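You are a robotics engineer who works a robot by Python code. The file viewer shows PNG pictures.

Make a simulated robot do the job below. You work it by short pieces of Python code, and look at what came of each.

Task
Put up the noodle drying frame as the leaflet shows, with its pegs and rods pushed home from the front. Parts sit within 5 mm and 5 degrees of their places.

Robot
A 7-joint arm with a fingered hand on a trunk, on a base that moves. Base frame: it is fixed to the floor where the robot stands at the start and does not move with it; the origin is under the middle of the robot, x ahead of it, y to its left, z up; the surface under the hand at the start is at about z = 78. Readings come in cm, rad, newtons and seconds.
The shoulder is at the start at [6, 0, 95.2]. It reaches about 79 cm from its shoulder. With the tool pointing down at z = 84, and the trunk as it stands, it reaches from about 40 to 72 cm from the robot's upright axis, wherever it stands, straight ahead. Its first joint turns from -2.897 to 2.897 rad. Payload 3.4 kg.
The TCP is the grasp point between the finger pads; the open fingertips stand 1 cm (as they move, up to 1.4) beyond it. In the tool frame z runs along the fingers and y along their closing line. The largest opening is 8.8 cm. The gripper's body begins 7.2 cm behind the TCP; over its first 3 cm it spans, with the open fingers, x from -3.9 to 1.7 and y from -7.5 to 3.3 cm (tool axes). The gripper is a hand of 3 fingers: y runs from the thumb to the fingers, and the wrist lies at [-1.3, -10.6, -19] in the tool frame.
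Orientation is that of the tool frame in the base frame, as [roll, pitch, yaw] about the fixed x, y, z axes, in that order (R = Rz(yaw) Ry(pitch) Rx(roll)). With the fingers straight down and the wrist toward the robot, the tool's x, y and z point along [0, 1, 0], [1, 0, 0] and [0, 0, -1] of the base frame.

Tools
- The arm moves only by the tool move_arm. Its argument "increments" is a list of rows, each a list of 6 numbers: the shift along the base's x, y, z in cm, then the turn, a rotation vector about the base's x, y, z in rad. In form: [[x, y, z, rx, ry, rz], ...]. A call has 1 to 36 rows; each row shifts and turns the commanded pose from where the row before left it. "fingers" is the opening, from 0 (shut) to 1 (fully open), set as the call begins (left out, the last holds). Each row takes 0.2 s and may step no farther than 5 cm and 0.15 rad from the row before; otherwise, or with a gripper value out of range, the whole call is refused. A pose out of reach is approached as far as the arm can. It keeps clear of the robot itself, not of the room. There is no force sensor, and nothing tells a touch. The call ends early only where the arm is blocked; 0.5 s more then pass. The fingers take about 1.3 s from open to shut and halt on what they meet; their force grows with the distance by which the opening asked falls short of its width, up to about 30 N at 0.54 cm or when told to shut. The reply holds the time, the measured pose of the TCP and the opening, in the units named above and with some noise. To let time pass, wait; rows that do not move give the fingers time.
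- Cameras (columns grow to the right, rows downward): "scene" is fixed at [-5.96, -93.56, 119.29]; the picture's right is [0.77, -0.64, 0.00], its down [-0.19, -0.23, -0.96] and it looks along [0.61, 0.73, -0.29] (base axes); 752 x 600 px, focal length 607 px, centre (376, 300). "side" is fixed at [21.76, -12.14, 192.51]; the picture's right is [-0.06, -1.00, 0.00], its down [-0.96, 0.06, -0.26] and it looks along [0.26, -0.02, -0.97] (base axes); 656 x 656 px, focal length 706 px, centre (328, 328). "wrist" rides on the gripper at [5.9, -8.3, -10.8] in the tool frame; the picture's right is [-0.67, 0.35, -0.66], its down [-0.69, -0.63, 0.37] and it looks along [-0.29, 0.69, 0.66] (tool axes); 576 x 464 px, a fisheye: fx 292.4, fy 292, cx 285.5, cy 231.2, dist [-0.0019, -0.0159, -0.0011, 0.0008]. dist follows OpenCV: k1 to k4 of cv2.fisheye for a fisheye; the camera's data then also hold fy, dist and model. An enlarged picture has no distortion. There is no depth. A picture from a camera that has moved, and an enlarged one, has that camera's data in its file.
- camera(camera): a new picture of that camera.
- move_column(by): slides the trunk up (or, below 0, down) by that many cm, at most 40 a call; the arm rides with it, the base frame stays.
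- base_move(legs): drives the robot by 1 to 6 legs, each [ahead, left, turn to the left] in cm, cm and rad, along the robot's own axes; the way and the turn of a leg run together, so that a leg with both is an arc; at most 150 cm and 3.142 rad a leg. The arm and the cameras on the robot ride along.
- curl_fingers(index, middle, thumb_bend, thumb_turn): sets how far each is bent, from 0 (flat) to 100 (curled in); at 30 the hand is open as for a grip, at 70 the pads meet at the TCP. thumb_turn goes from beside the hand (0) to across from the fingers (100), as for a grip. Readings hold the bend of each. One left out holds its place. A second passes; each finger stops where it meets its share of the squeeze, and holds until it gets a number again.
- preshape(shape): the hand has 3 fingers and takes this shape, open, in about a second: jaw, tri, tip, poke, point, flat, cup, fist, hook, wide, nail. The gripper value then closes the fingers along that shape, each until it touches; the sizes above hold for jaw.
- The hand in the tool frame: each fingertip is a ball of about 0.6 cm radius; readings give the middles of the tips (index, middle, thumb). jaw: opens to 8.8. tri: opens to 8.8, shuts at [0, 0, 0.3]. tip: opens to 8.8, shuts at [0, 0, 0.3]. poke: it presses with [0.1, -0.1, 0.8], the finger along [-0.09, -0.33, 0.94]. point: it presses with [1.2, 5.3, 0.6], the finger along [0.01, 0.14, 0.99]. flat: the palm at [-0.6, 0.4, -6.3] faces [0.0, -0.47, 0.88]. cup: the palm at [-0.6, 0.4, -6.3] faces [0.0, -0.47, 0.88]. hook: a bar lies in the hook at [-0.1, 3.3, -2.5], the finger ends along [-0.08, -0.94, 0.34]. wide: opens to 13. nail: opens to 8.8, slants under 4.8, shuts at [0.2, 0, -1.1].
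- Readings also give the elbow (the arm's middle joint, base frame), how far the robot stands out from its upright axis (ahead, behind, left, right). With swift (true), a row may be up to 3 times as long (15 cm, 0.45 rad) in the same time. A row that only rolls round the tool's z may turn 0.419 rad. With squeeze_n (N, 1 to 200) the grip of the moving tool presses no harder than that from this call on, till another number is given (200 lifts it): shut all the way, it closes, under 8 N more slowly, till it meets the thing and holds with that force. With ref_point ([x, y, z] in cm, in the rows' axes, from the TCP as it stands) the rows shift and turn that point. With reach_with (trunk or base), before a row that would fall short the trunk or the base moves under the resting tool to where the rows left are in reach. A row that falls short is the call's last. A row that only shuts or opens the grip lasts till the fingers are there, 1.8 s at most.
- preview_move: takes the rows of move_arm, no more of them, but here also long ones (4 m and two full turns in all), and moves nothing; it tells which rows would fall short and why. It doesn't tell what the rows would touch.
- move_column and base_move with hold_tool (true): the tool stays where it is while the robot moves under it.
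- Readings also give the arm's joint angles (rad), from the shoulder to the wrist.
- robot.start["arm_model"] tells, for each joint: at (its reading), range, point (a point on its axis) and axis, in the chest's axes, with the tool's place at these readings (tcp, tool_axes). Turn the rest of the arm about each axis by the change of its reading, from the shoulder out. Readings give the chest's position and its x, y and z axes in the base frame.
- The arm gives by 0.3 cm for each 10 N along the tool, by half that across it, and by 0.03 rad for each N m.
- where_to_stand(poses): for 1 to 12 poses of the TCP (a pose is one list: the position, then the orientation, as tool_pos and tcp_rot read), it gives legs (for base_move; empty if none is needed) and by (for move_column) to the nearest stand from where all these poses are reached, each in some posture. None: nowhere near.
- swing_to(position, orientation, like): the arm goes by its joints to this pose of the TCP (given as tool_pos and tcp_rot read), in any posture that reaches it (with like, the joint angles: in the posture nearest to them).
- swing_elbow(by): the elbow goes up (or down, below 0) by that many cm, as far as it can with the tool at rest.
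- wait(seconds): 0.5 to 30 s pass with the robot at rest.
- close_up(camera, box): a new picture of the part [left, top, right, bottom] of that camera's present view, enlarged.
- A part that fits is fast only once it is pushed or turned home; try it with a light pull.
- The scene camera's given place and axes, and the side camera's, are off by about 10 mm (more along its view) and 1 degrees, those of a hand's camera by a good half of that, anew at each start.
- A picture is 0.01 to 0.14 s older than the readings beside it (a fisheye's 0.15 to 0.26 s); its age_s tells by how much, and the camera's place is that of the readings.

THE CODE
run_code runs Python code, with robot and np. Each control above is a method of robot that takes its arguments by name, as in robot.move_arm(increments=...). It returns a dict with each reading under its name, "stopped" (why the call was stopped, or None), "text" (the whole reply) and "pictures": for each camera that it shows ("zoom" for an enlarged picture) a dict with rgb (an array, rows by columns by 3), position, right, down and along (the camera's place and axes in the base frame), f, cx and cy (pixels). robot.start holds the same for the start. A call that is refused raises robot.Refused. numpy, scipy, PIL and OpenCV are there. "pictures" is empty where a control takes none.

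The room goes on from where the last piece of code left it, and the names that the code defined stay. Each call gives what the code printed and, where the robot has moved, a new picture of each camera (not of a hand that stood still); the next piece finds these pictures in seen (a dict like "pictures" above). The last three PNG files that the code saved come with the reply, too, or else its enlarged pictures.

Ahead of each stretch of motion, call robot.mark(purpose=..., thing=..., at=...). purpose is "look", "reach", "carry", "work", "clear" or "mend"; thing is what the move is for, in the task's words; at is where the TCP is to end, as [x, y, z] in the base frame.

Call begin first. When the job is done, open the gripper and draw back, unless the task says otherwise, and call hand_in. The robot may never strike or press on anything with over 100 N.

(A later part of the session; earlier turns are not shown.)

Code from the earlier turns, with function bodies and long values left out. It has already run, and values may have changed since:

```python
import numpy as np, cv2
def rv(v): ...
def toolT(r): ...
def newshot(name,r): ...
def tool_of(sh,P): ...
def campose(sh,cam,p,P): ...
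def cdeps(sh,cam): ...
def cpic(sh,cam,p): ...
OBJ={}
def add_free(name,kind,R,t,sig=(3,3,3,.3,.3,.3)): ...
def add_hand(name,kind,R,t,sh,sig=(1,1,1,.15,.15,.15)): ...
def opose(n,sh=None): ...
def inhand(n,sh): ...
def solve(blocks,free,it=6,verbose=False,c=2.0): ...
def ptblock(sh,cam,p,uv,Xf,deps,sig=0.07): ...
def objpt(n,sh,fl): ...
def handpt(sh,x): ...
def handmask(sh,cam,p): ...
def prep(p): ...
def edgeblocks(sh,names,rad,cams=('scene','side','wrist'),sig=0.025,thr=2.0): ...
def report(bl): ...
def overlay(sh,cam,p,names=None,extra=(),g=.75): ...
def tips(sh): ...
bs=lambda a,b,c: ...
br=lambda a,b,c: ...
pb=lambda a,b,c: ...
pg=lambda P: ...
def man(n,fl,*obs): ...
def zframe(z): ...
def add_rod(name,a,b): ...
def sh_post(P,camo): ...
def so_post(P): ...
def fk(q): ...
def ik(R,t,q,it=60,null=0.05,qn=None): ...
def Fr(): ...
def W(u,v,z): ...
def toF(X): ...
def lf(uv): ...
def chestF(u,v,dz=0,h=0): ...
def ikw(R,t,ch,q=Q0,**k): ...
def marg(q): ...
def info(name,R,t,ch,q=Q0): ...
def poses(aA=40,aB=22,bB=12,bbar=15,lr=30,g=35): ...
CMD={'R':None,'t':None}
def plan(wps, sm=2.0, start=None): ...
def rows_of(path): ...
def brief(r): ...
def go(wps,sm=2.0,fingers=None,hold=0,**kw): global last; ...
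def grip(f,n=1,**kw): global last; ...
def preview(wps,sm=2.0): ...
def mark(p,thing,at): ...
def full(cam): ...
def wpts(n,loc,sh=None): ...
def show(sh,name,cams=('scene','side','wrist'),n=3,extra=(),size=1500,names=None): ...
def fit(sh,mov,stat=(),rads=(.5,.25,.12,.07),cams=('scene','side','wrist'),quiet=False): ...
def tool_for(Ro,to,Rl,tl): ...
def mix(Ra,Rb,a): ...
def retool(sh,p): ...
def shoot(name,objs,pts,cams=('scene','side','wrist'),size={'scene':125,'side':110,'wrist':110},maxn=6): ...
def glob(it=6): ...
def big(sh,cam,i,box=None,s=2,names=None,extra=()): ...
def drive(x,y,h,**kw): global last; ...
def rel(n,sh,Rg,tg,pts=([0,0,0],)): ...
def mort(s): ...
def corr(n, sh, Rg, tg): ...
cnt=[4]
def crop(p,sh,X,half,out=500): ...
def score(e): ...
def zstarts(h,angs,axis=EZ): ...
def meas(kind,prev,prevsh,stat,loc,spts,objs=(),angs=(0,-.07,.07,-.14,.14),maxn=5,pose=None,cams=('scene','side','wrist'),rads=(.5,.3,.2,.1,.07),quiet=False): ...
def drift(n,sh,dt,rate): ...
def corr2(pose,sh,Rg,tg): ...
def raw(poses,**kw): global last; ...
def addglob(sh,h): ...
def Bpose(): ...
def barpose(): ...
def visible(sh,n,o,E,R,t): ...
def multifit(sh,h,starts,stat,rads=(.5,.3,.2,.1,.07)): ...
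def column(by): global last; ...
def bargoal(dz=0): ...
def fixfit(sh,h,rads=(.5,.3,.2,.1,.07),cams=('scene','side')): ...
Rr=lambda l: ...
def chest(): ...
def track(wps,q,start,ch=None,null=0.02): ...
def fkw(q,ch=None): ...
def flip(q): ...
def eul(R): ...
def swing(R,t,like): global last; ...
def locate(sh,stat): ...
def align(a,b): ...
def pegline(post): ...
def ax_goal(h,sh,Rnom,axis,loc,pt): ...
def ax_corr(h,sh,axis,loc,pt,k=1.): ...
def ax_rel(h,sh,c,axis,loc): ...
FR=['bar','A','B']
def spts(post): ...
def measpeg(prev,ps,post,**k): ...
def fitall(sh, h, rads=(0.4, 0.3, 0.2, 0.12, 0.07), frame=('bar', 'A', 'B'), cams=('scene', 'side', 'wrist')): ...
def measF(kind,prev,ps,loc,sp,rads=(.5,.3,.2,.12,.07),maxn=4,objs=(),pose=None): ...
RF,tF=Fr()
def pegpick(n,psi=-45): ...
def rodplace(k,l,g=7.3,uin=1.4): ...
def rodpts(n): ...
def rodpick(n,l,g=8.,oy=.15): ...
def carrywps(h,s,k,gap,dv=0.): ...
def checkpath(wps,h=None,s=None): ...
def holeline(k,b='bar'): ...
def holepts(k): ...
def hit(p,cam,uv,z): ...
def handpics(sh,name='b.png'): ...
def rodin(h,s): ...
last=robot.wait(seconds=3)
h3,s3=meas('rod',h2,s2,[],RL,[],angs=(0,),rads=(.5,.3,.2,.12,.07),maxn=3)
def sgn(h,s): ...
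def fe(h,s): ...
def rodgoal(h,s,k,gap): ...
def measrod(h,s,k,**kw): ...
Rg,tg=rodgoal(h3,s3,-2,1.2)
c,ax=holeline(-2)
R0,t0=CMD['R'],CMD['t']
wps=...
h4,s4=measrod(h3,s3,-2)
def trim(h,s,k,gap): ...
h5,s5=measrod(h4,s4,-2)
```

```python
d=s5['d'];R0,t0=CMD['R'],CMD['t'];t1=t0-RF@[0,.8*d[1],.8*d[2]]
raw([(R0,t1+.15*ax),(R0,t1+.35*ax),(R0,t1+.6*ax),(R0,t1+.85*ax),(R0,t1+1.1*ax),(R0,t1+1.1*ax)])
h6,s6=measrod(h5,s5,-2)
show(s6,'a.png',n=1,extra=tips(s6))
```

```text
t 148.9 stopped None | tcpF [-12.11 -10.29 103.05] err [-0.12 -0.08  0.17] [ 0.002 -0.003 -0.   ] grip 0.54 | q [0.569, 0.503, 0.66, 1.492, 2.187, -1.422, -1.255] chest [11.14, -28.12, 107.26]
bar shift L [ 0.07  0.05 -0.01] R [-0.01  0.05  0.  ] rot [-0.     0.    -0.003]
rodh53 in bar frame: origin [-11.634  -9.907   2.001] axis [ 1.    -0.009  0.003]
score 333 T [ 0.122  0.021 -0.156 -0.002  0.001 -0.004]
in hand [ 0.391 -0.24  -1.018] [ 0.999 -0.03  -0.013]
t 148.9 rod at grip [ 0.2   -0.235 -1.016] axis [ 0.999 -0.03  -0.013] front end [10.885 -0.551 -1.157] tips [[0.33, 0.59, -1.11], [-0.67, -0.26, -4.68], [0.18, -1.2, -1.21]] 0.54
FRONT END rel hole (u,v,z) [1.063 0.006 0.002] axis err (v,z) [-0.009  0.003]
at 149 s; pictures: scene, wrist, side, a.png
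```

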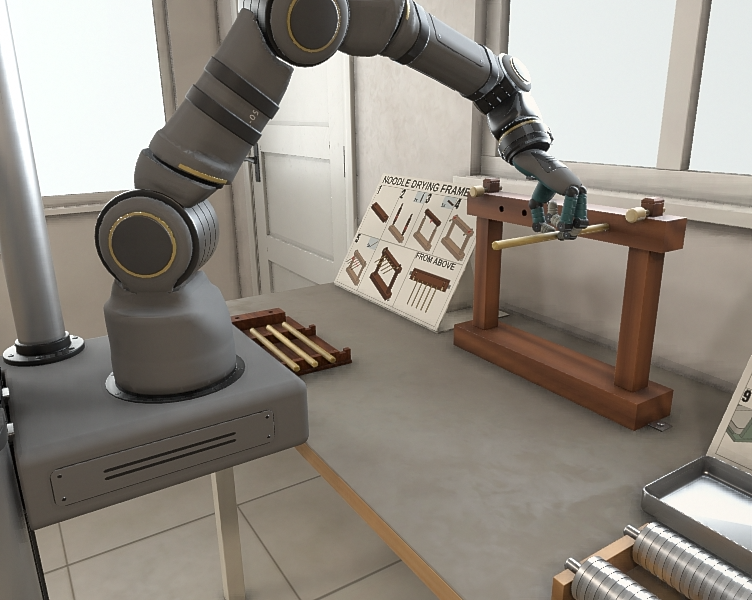

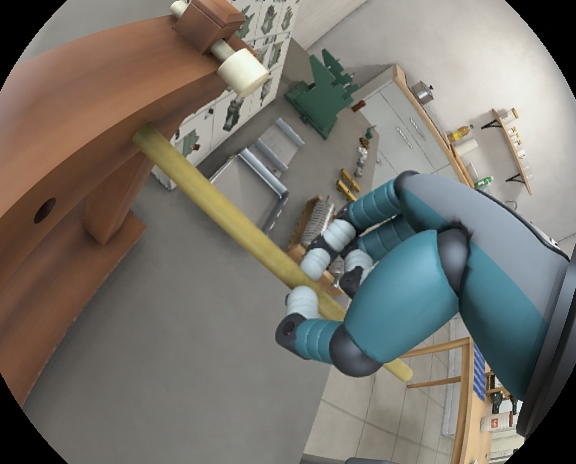

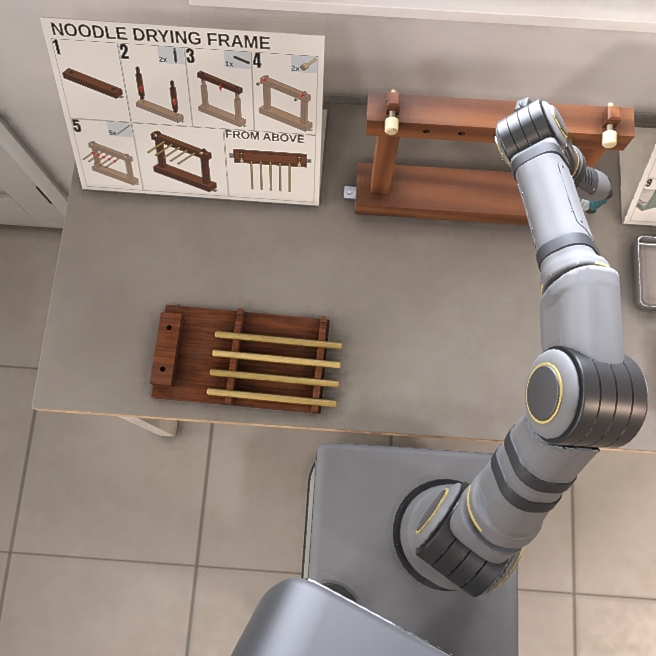

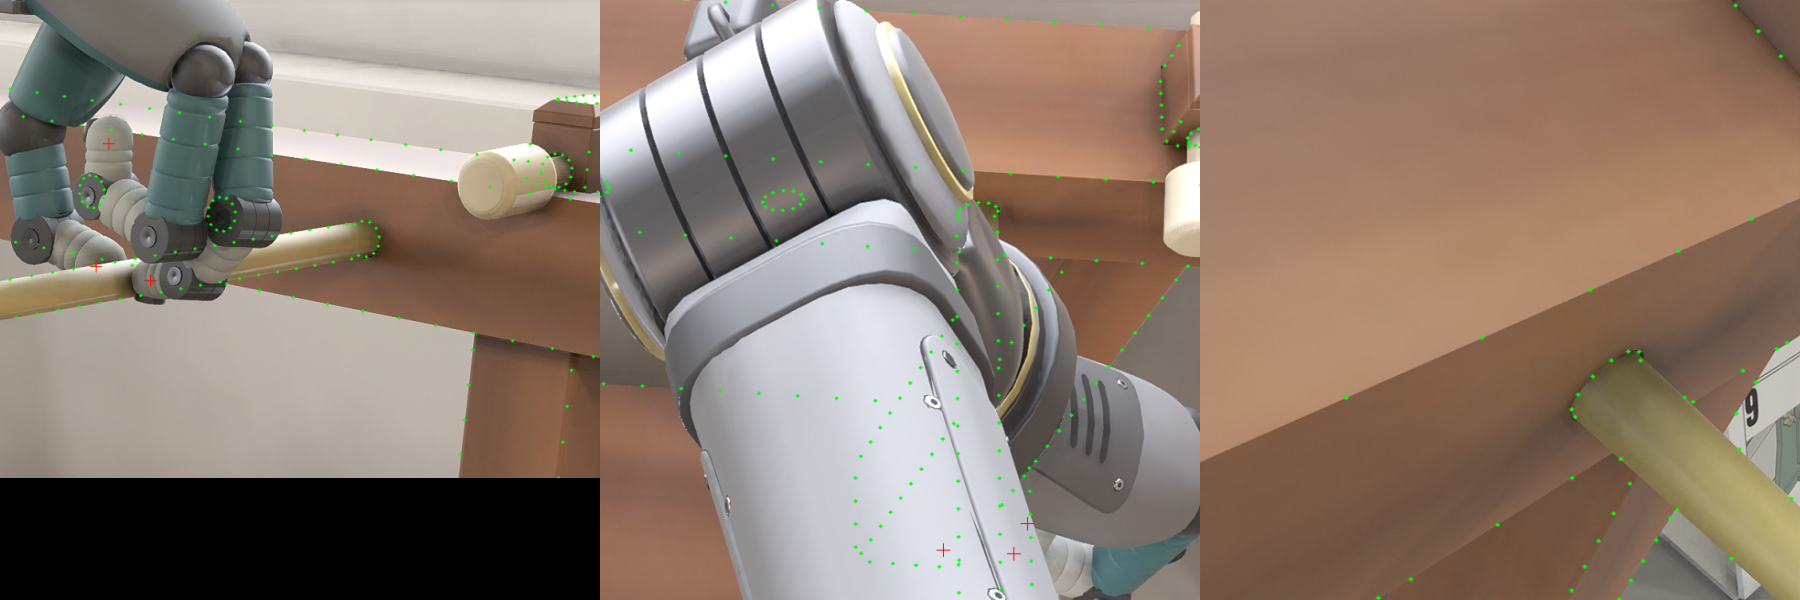

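```python
R0,t0=CMD['R'],CMD['t'];t1=t0-.08*RF[:,1]
mark('work','first rod',t1+2.85*ax)
go([(R0,t1+2.3*ax,.6,.05),(R0,t1+2.85*ax,.3,.05)],sm=1.,hold=2)
h7,s7=measrod(h6,s6,-2)
show(s7,'a.png',n=3,extra=tips(s7))
```

```text
t 150.7 stopped None | tcpF [ -9.17 -10.38 103.13] err [-0.03 -0.12  0.25] [ 0.003 -0.001 -0.   ] grip 0.54 | q [0.497, 0.621, 0.639, 1.318, 2.143, -1.482, -1.286] chest [11.14, -28.12, 107.26]
bar shift L [ 0.33 -0.02  0.03] R [ 0.33 -0.02  0.05] rot [-0.001  0.018  0.   ]
rodh54 in bar frame: origin [ -9.338 -10.088   1.899] axis [ 1.    -0.001  0.012]
score 288 T [ 0.19  -0.015 -0.03  -0.001 -0.    -0.003]
in hand [ 0.178 -0.176 -0.953] [ 0.999 -0.039 -0.006]
t 150.7 rod at grip [ 0.2   -0.177 -0.953] axis [ 0.999 -0.039 -0.006] front end [10.67  -0.585 -1.019] tips [[0.33, 0.59, -1.11], [-0.67, -0.26, -4.68], [0.18, -1.2, -1.21]] 0.54
FRONT END rel hole (u,v,z) [ 3.359 -0.086 -0.055] axis err (v,z) [-0.001  0.012]
at 151 s; pictures: scene, wrist, side, a.png
```

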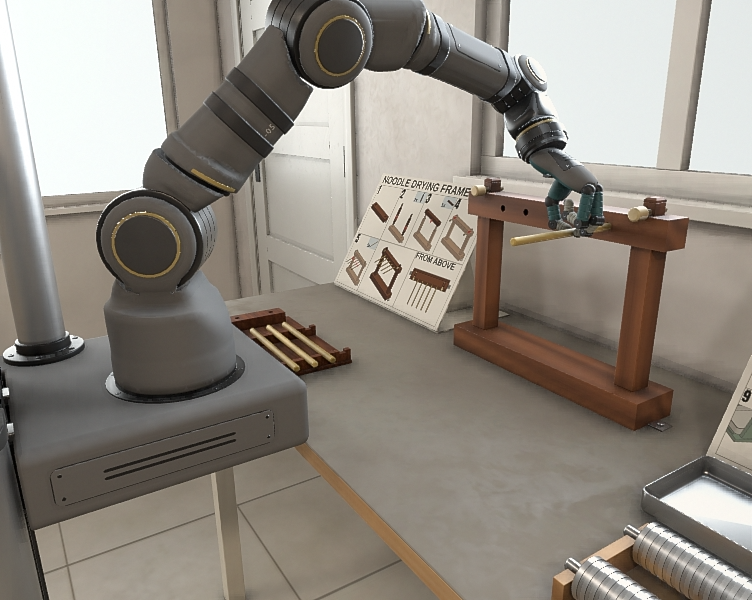

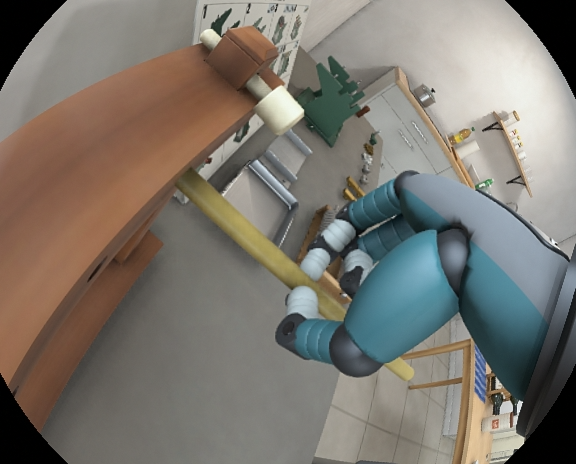

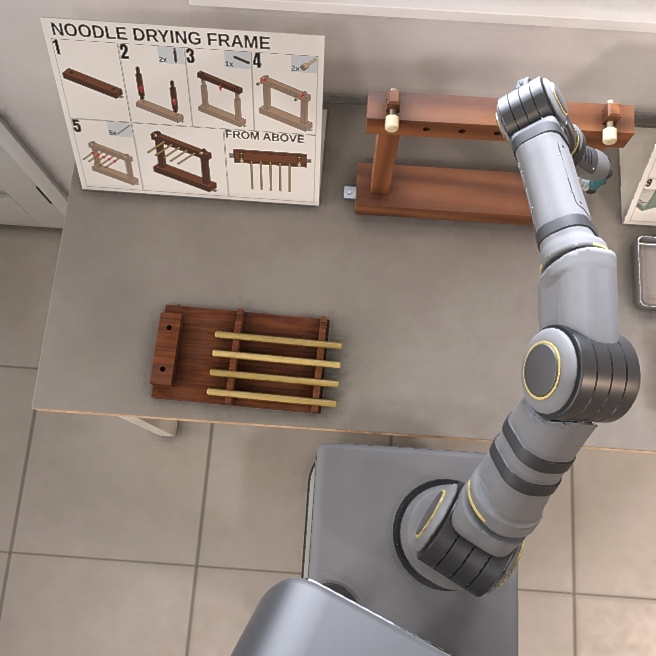

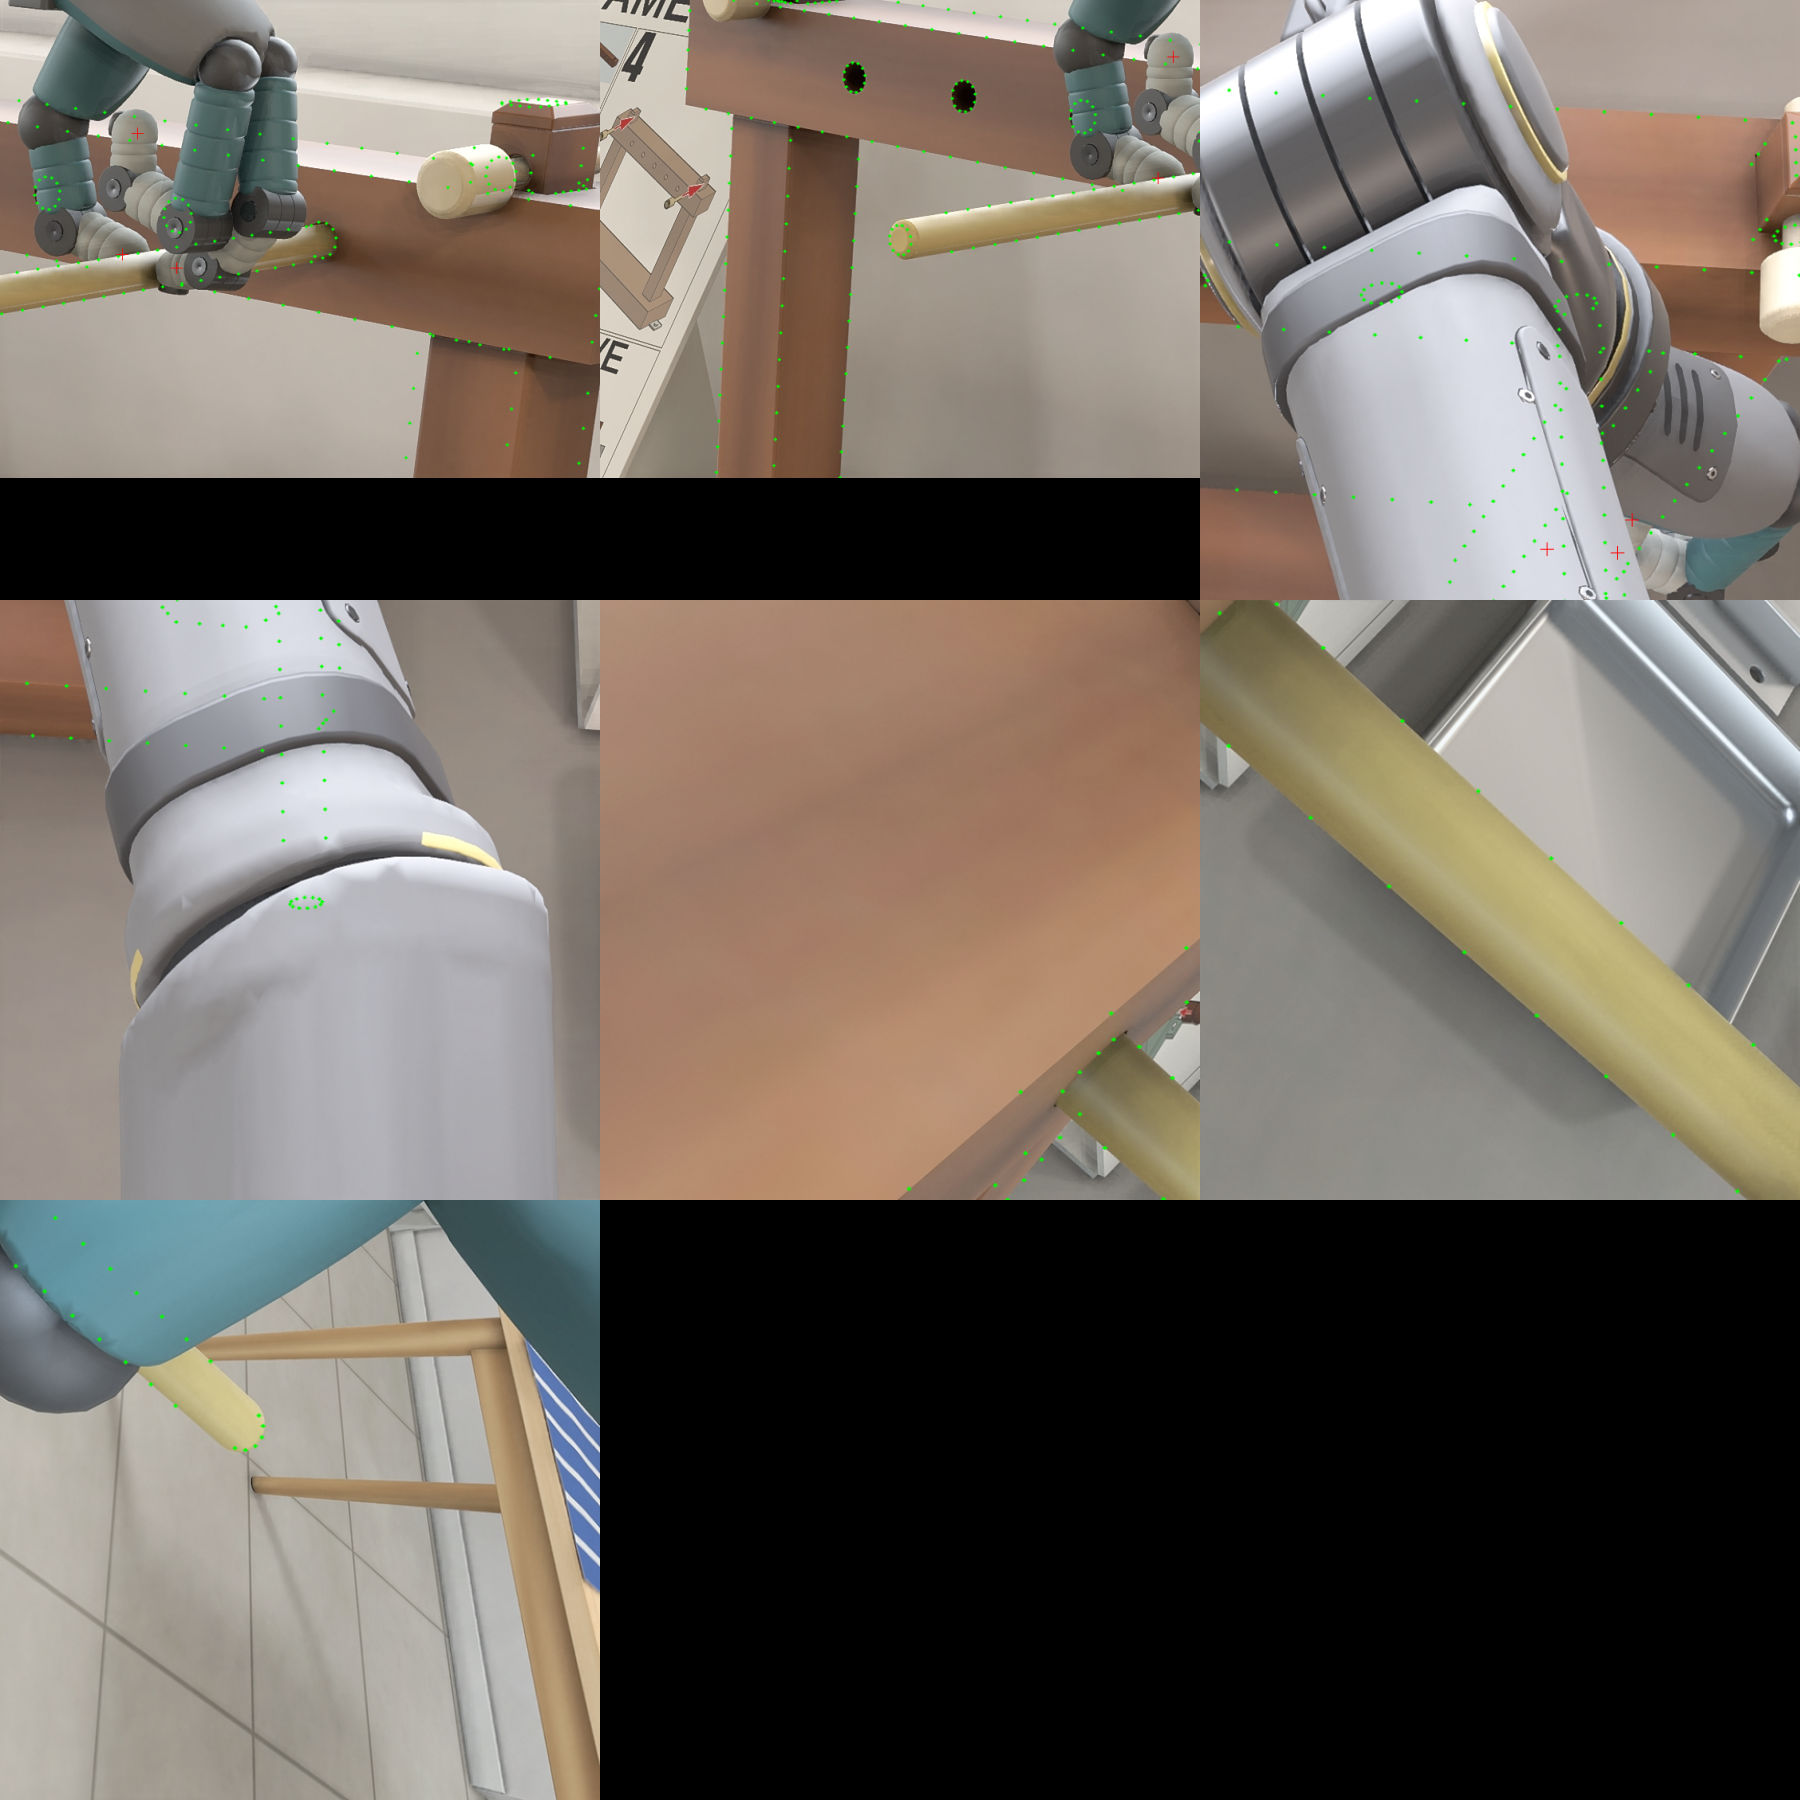

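```python
def framefit(h,s,k,tilt=0.,extra=()):
    g=sgn(h,s) if h else 1
    pts=wpts('bar',[[0,15,4],[-2.2,5,2],[-2.2,-5,2],[0,-16,4]])+wpts('A',[[0,0,12]])+wpts('B',[[0,0,12]])
    cnt[0]+=1;nm=str(cnt[0]);h2='rodh'+nm if h else None
    def pf(sh):
        if not h: return pts+list(extra)
        add_hand(h2,'rod',*opose(h,sh),sh);return wpts(h2,[[0,0,6*g],[0,0,-10.5*g]],sh)+pts+list(extra)
    sh=shoot(nm,FR+['base']+([h2] if h else []),pf,maxn=6)
    piv=W(0,0,80.);Rt=rv(tilt*RF[:,1])
    for n in FR:
        R,t=opose(n);m=n+'@'+nm
        add_free(m,OBJ[n][0],Rt@R,piv+Rt@(t-piv),sig=(.3,.1,.03,.004,.015,.015) if n=='bar' else (.05,.05,.03,.006,.015,.01));sh['objs'][m]=sh['objs'].pop(n)
    e=fitall(sh,h2,(.3,.2,.12,.07,.05));print('score',score(e))
    for n in'AB':
        R,t=opose(n+'@'+nm);print(n,'tilt',(RF.T@R[:,2]).round(3))
    if h:
        rodin(h2,sh);c,ax=holeline(k,'bar@'+nm);R,t=opose(h2,sh);d=RF.T@(t+10.5*g*R[:,2]-c);a=RF.T@(g*R[:,2]-ax);print('FRONT END rel hole',d.round(3),'axis err',a[1:].round(3));sh['d'],sh['a']=d,a
    return h2,sh
h8,s8=framefit(h7,s7,-2,.018);report(s8['eall'])
show(s8,'a.png',n=3)
```

```text
bar shift L [0.35 0.03 0.03] R [0.43 0.03 0.03] rot [-0.     0.018  0.002]
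rodh55 in bar frame: origin [ -9.359 -10.016   1.88 ] axis [ 1.    -0.001  0.012]
score 596
A tilt [ 0.019 -0.001  1.   ]
B tilt [ 0.012 -0.001  1.   ]
t 150.7 rod at grip [ 0.2   -0.216 -1.002] axis [ 0.999 -0.036 -0.002] front end [10.819 -0.598 -1.024] tips [[0.33, 0.59, -1.11], [-0.67, -0.26, -4.68], [0.18, -1.2, -1.21]] 0.54
FRONT END rel hole [ 3.337  0.001 -0.076] axis err [-0.001  0.012]
('55', 'scene', 'bar@55') 146 med|r| mm 0.07 in 1.00
('55', 'scene', 'A@55') 71 med|r| mm 0.08 in 0.96
('55', 'scene', 'B@55') 66 med|r| mm 0.14 in 0.94
('55', 'scene', 'rodh55') 49 med|r| mm 0.03 in 1.00
('55', 'side', 'bar@55') 142 med|r| mm 0.05 in 0.99
('55', 'side', 'A@55') 39 med|r| mm 0.10 in 0.95
('55', 'side', 'B@55') 63 med|r| mm 0.19 in 0.90
('55', 'side', 'rodh55') 12 med|r| mm 0.35 in 1.00
('55', 'wrist', 'bar@55') 25 med|r| mm 0.08 in 1.00
('55', 'wrist', 'A@55') 39 med|r| mm 0.13 in 0.95
('55', 'wrist', 'rodh55') 17 med|r| mm 0.04 in 1.00
at 151 s; pictures: a.png
```

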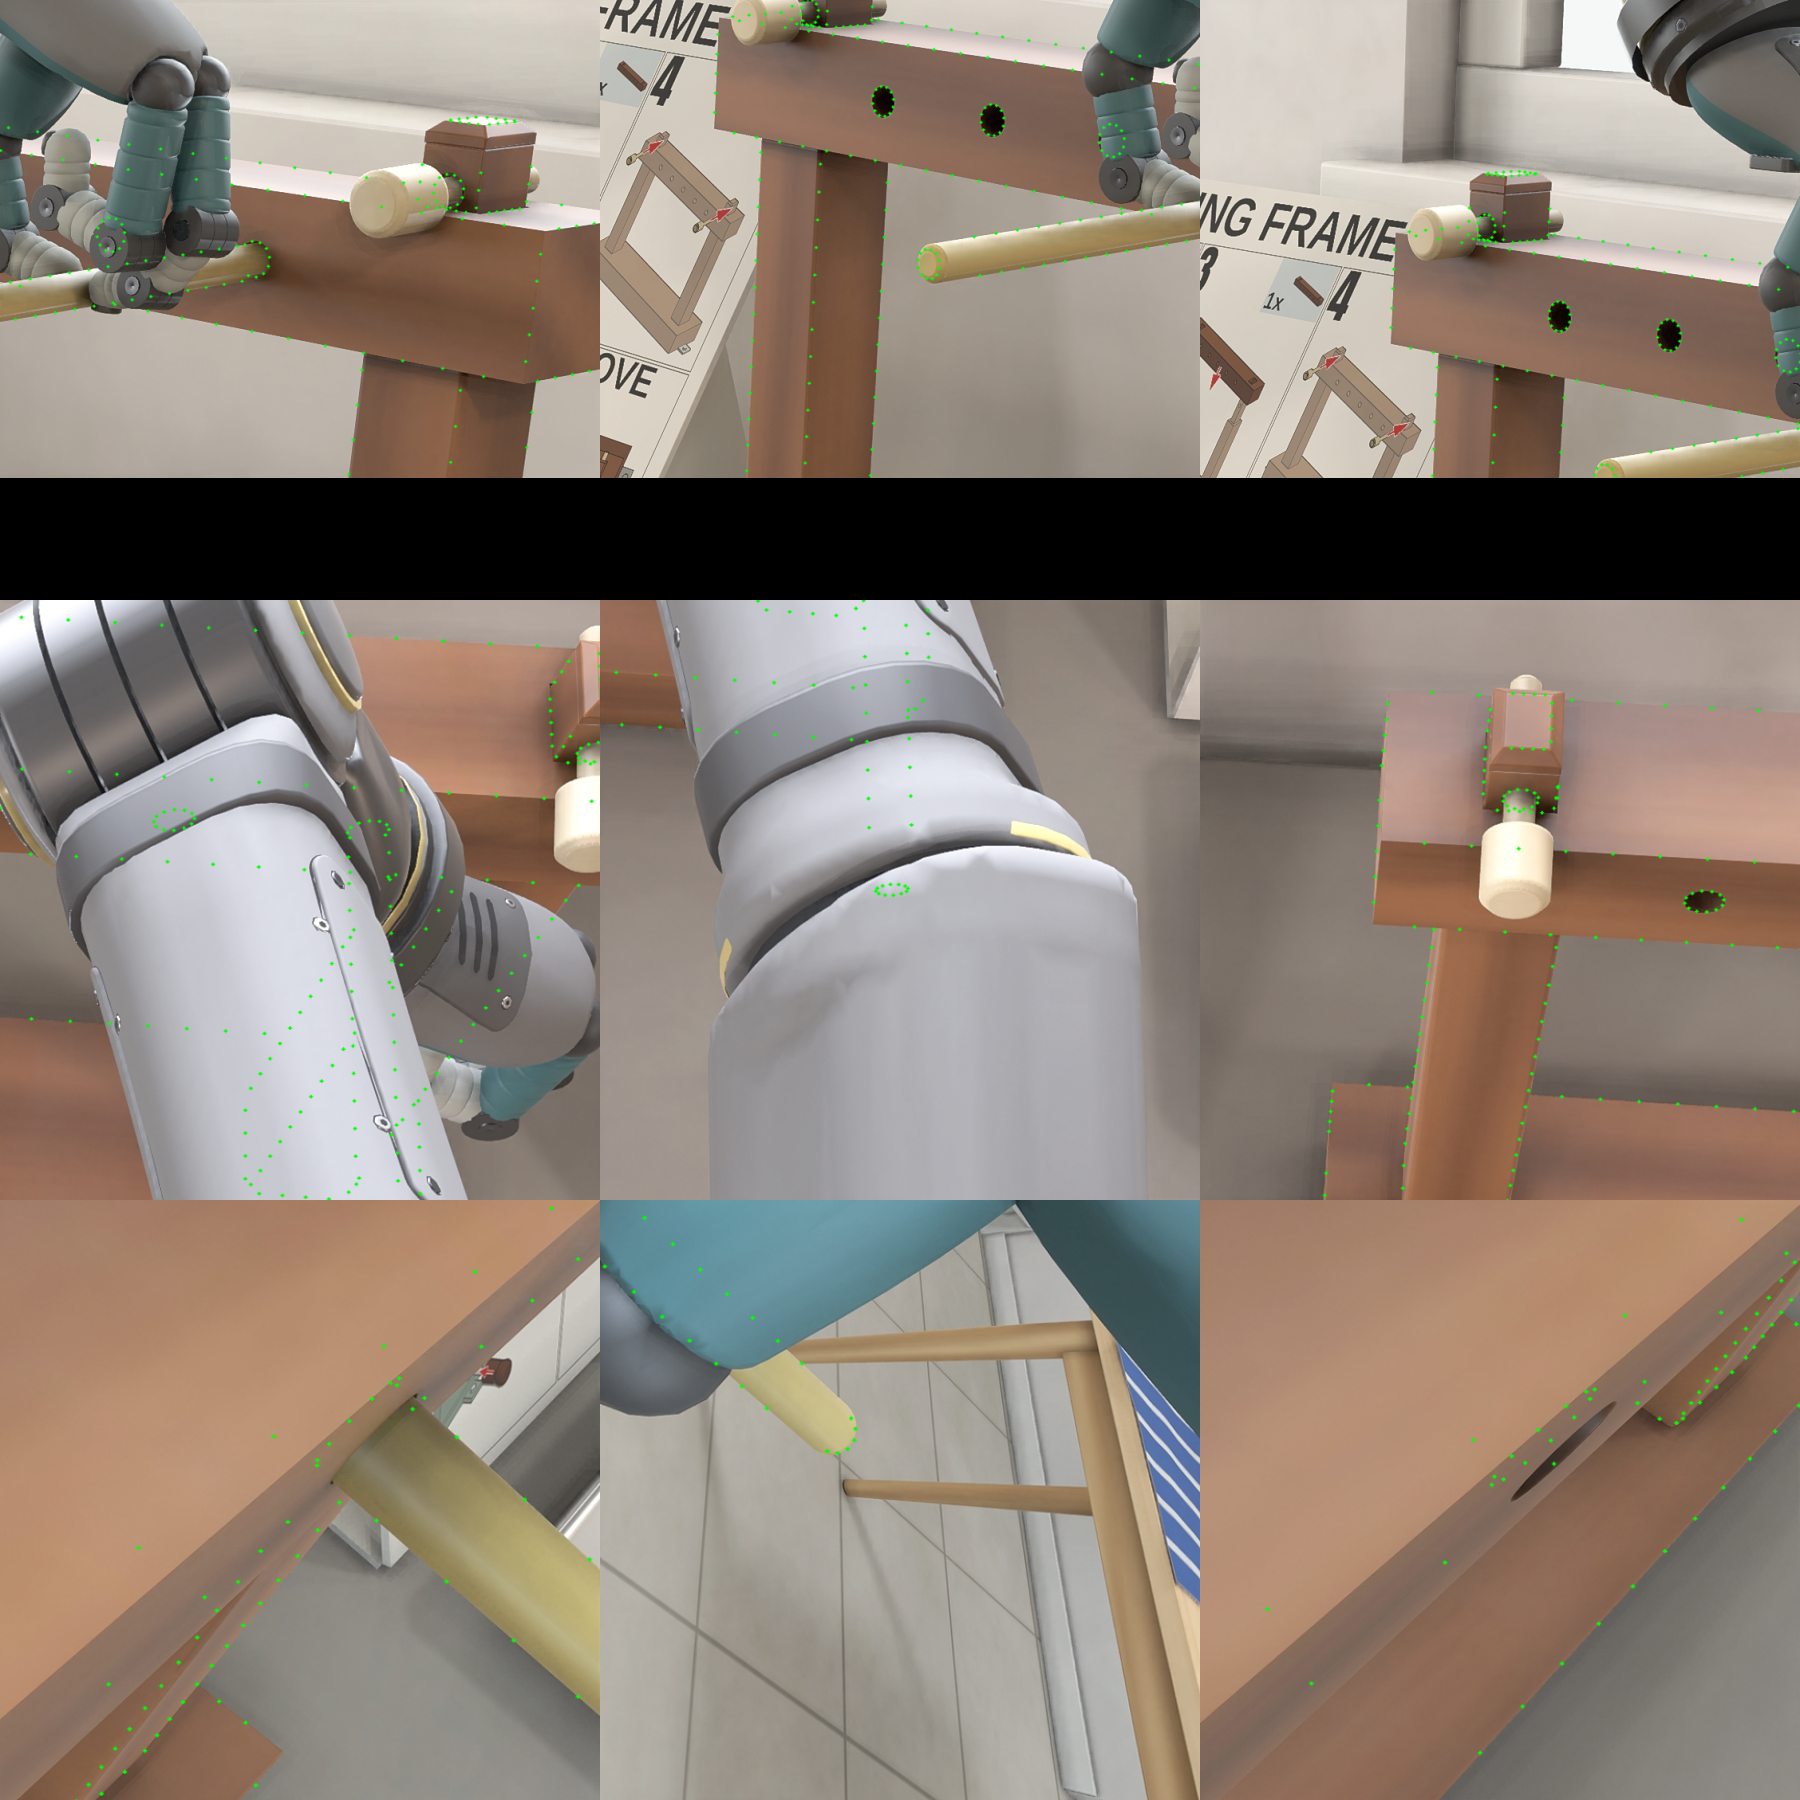

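```python
R0,t0=CMD['R'],CMD['t'];t1=t0+.35*ax+[0,0,.1]
mark('work','first rod',t1)
raw([(R0,t0+.12*ax+[0,0,.1]),(R0,t1),(R0,t1),(R0,t1)])
h9,s9=framefit(h8,s8,-2,.022)
show(s9,'a.png',n=2,cams=('scene','wrist'))
```

```text
t 151.6 stopped None | tcpF [ -8.91 -10.42 103.21] err [-0.13 -0.15  0.23] [ 0.002 -0.003 -0.   ] grip 0.53 | q [0.492, 0.632, 0.635, 1.297, 2.14, -1.487, -1.293] chest [11.11, -28.12, 107.26]
bar shift L [0.61 0.02 0.03] R [0.6  0.02 0.03] rot [ 0.     0.024 -0.   ]
rodh56 in bar frame: origin [ -9.226 -10.021   1.873] axis [ 1.    -0.     0.016]
score 643
A tilt [ 0.023 -0.001  1.   ]
B tilt [ 0.022 -0.001  1.   ]
t 151.6 rod at grip [ 0.2   -0.209 -0.996] axis [ 0.999 -0.039 -0.002] front end [10.705 -0.614 -1.014] tips [[0.33, 0.59, -1.11], [-0.67, -0.26, -4.68], [0.18, -1.2, -1.21]] 0.53
FRONT END rel hole [ 3.47  -0.01  -0.072] axis err [-0.     0.016]
at 152 s; pictures: scene, wrist, side, a.png
```

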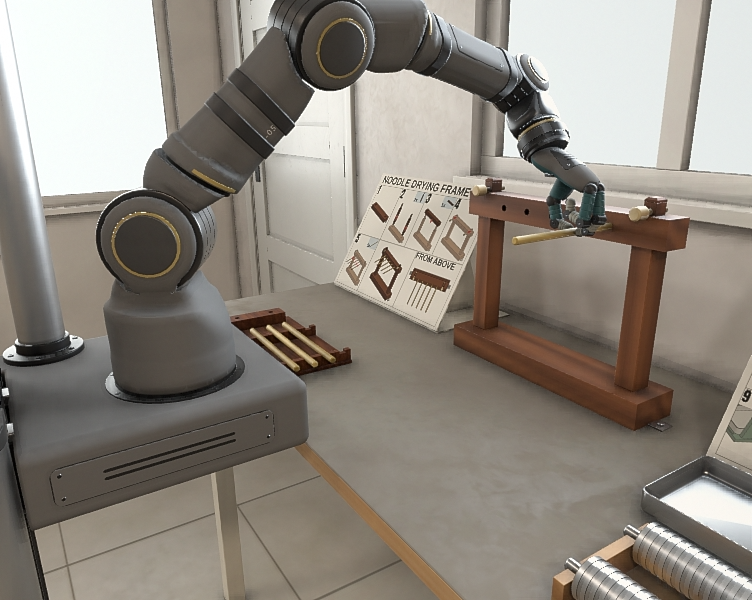

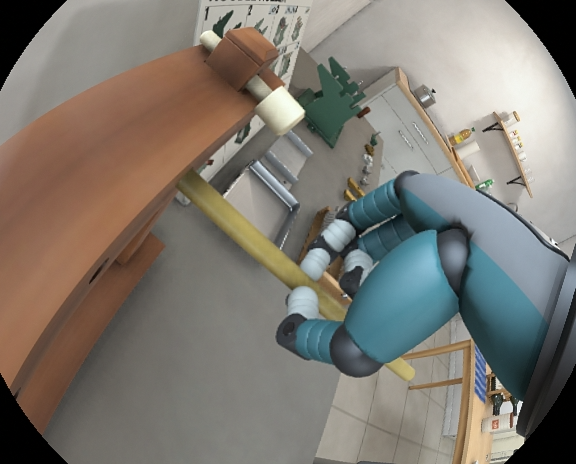

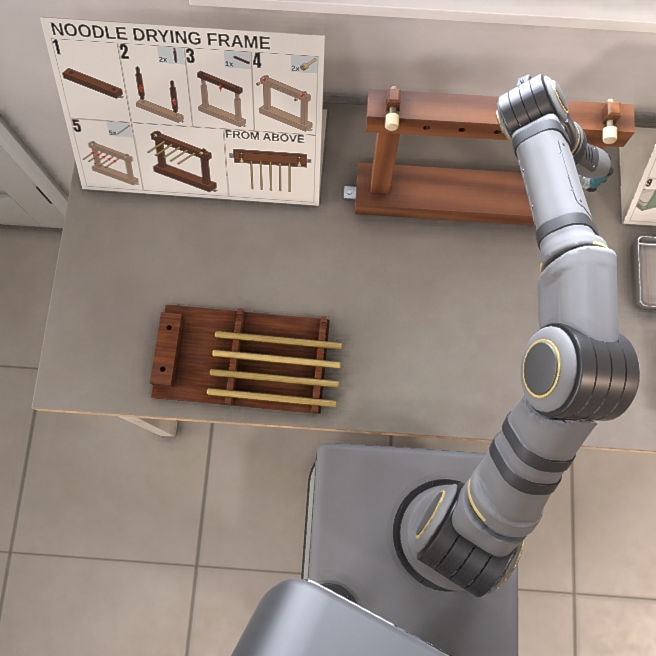

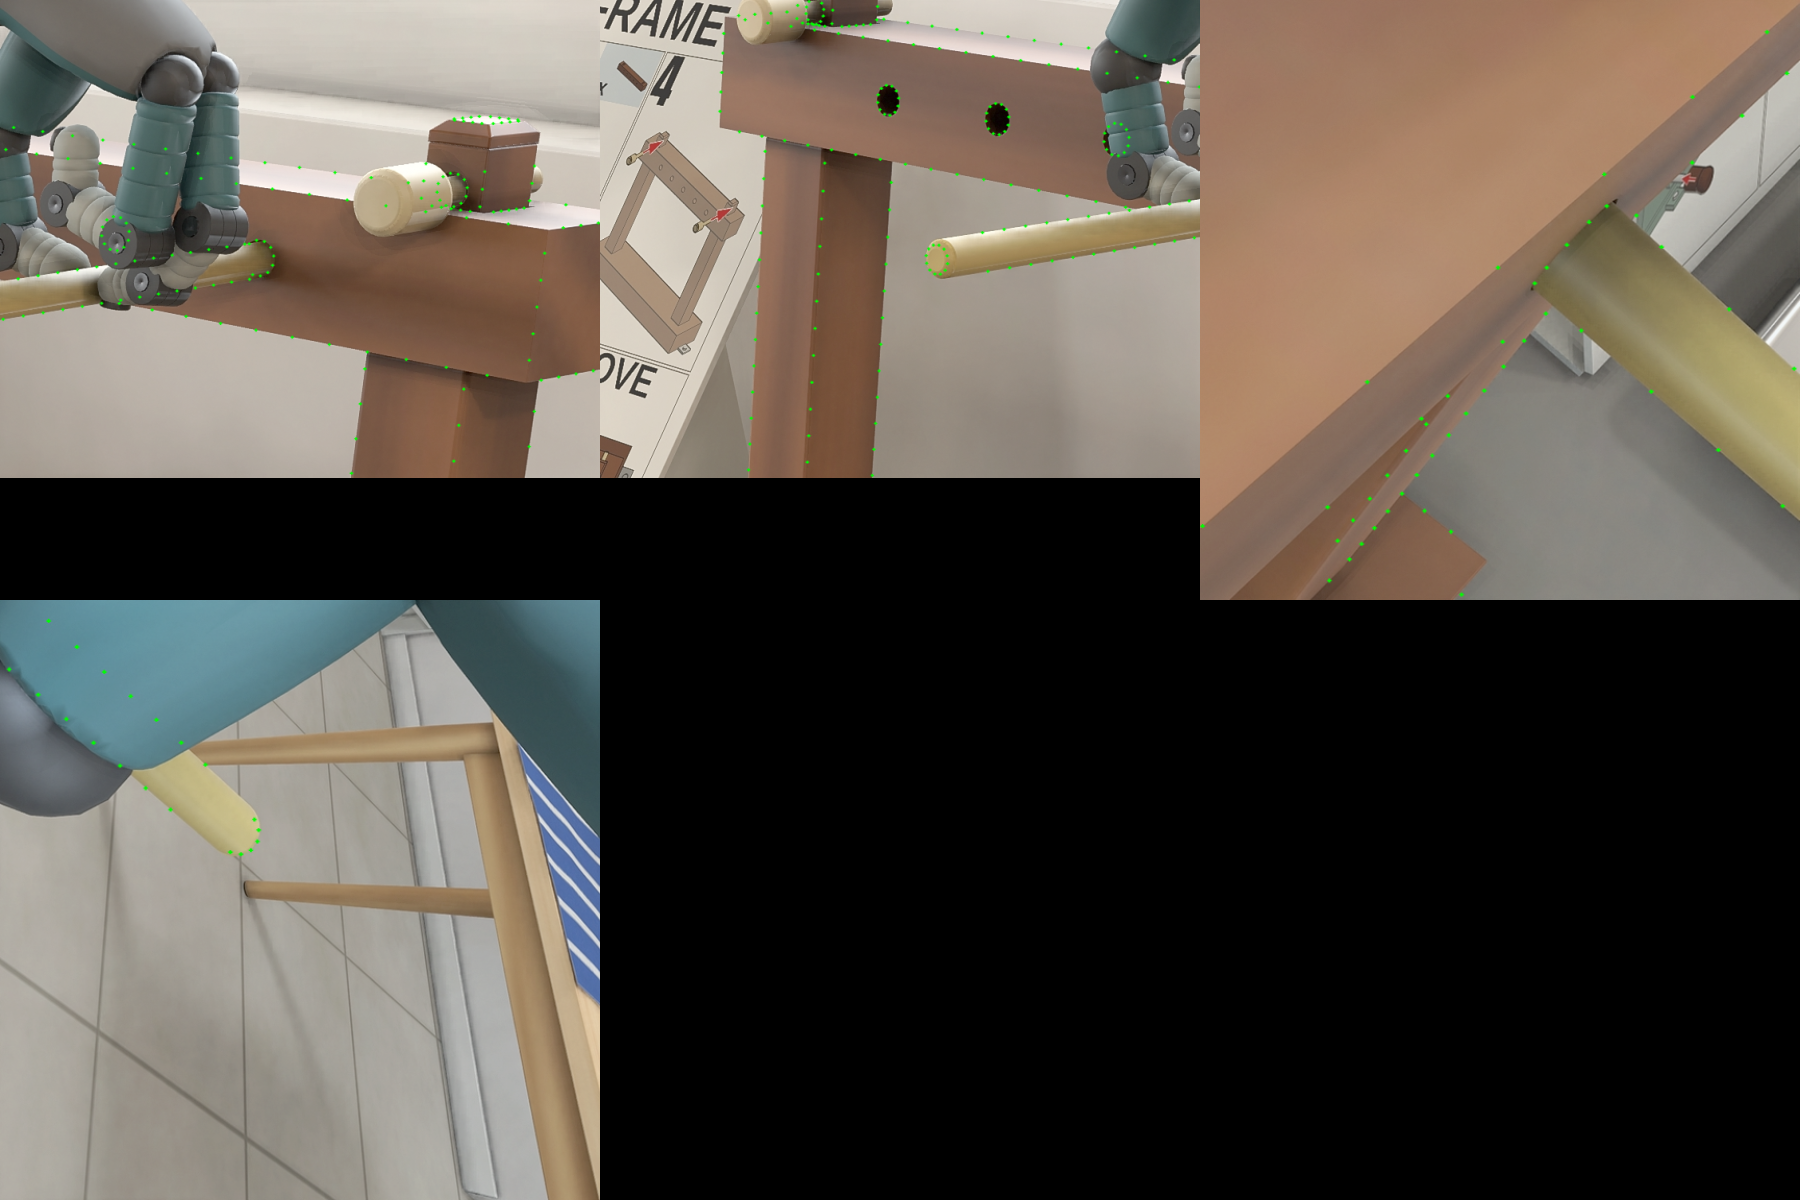

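```python
R0,t0=CMD['R'],CMD['t'];t1=t0+.25*ax+[0,0,.08]
raw([(R0,t1),(R0,t1),(R0,t1)])
h10,s10=framefit(h9,s9,-2,.025)
show(s10,'a.png',n=2,cams=('scene','wrist'))
```

```text
t 152.3 stopped None | tcpF [ -8.71 -10.39 103.33] err [-0.17 -0.12  0.27] [ 0.002 -0.003 -0.   ] grip 0.51 | q [0.487, 0.642, 0.635, 1.279, 2.136, -1.492, -1.299] chest [11.11, -28.12, 107.26]
bar shift L [0.61 0.02 0.03] R [0.6  0.02 0.03] rot [-0.     0.025 -0.   ]
rodh57 in bar frame: origin [ -9.297 -10.089   1.844] axis [1.    0.004 0.019]
score 628
A tilt [ 0.024 -0.001  1.   ]
B tilt [ 0.022 -0.001  1.   ]
t 152.3 rod at grip [ 0.2   -0.208 -0.851] axis [ 0.999 -0.04  -0.005] front end [10.367 -0.615 -0.897] tips [[0.33, 0.59, -1.11], [-0.67, -0.26, -4.68], [0.21, -1.06, -1.22]] 0.51
FRONT END rel hole [ 3.399 -0.034 -0.066] axis err [0.004 0.019]
at 152 s; pictures: scene, wrist, side, a.png
```

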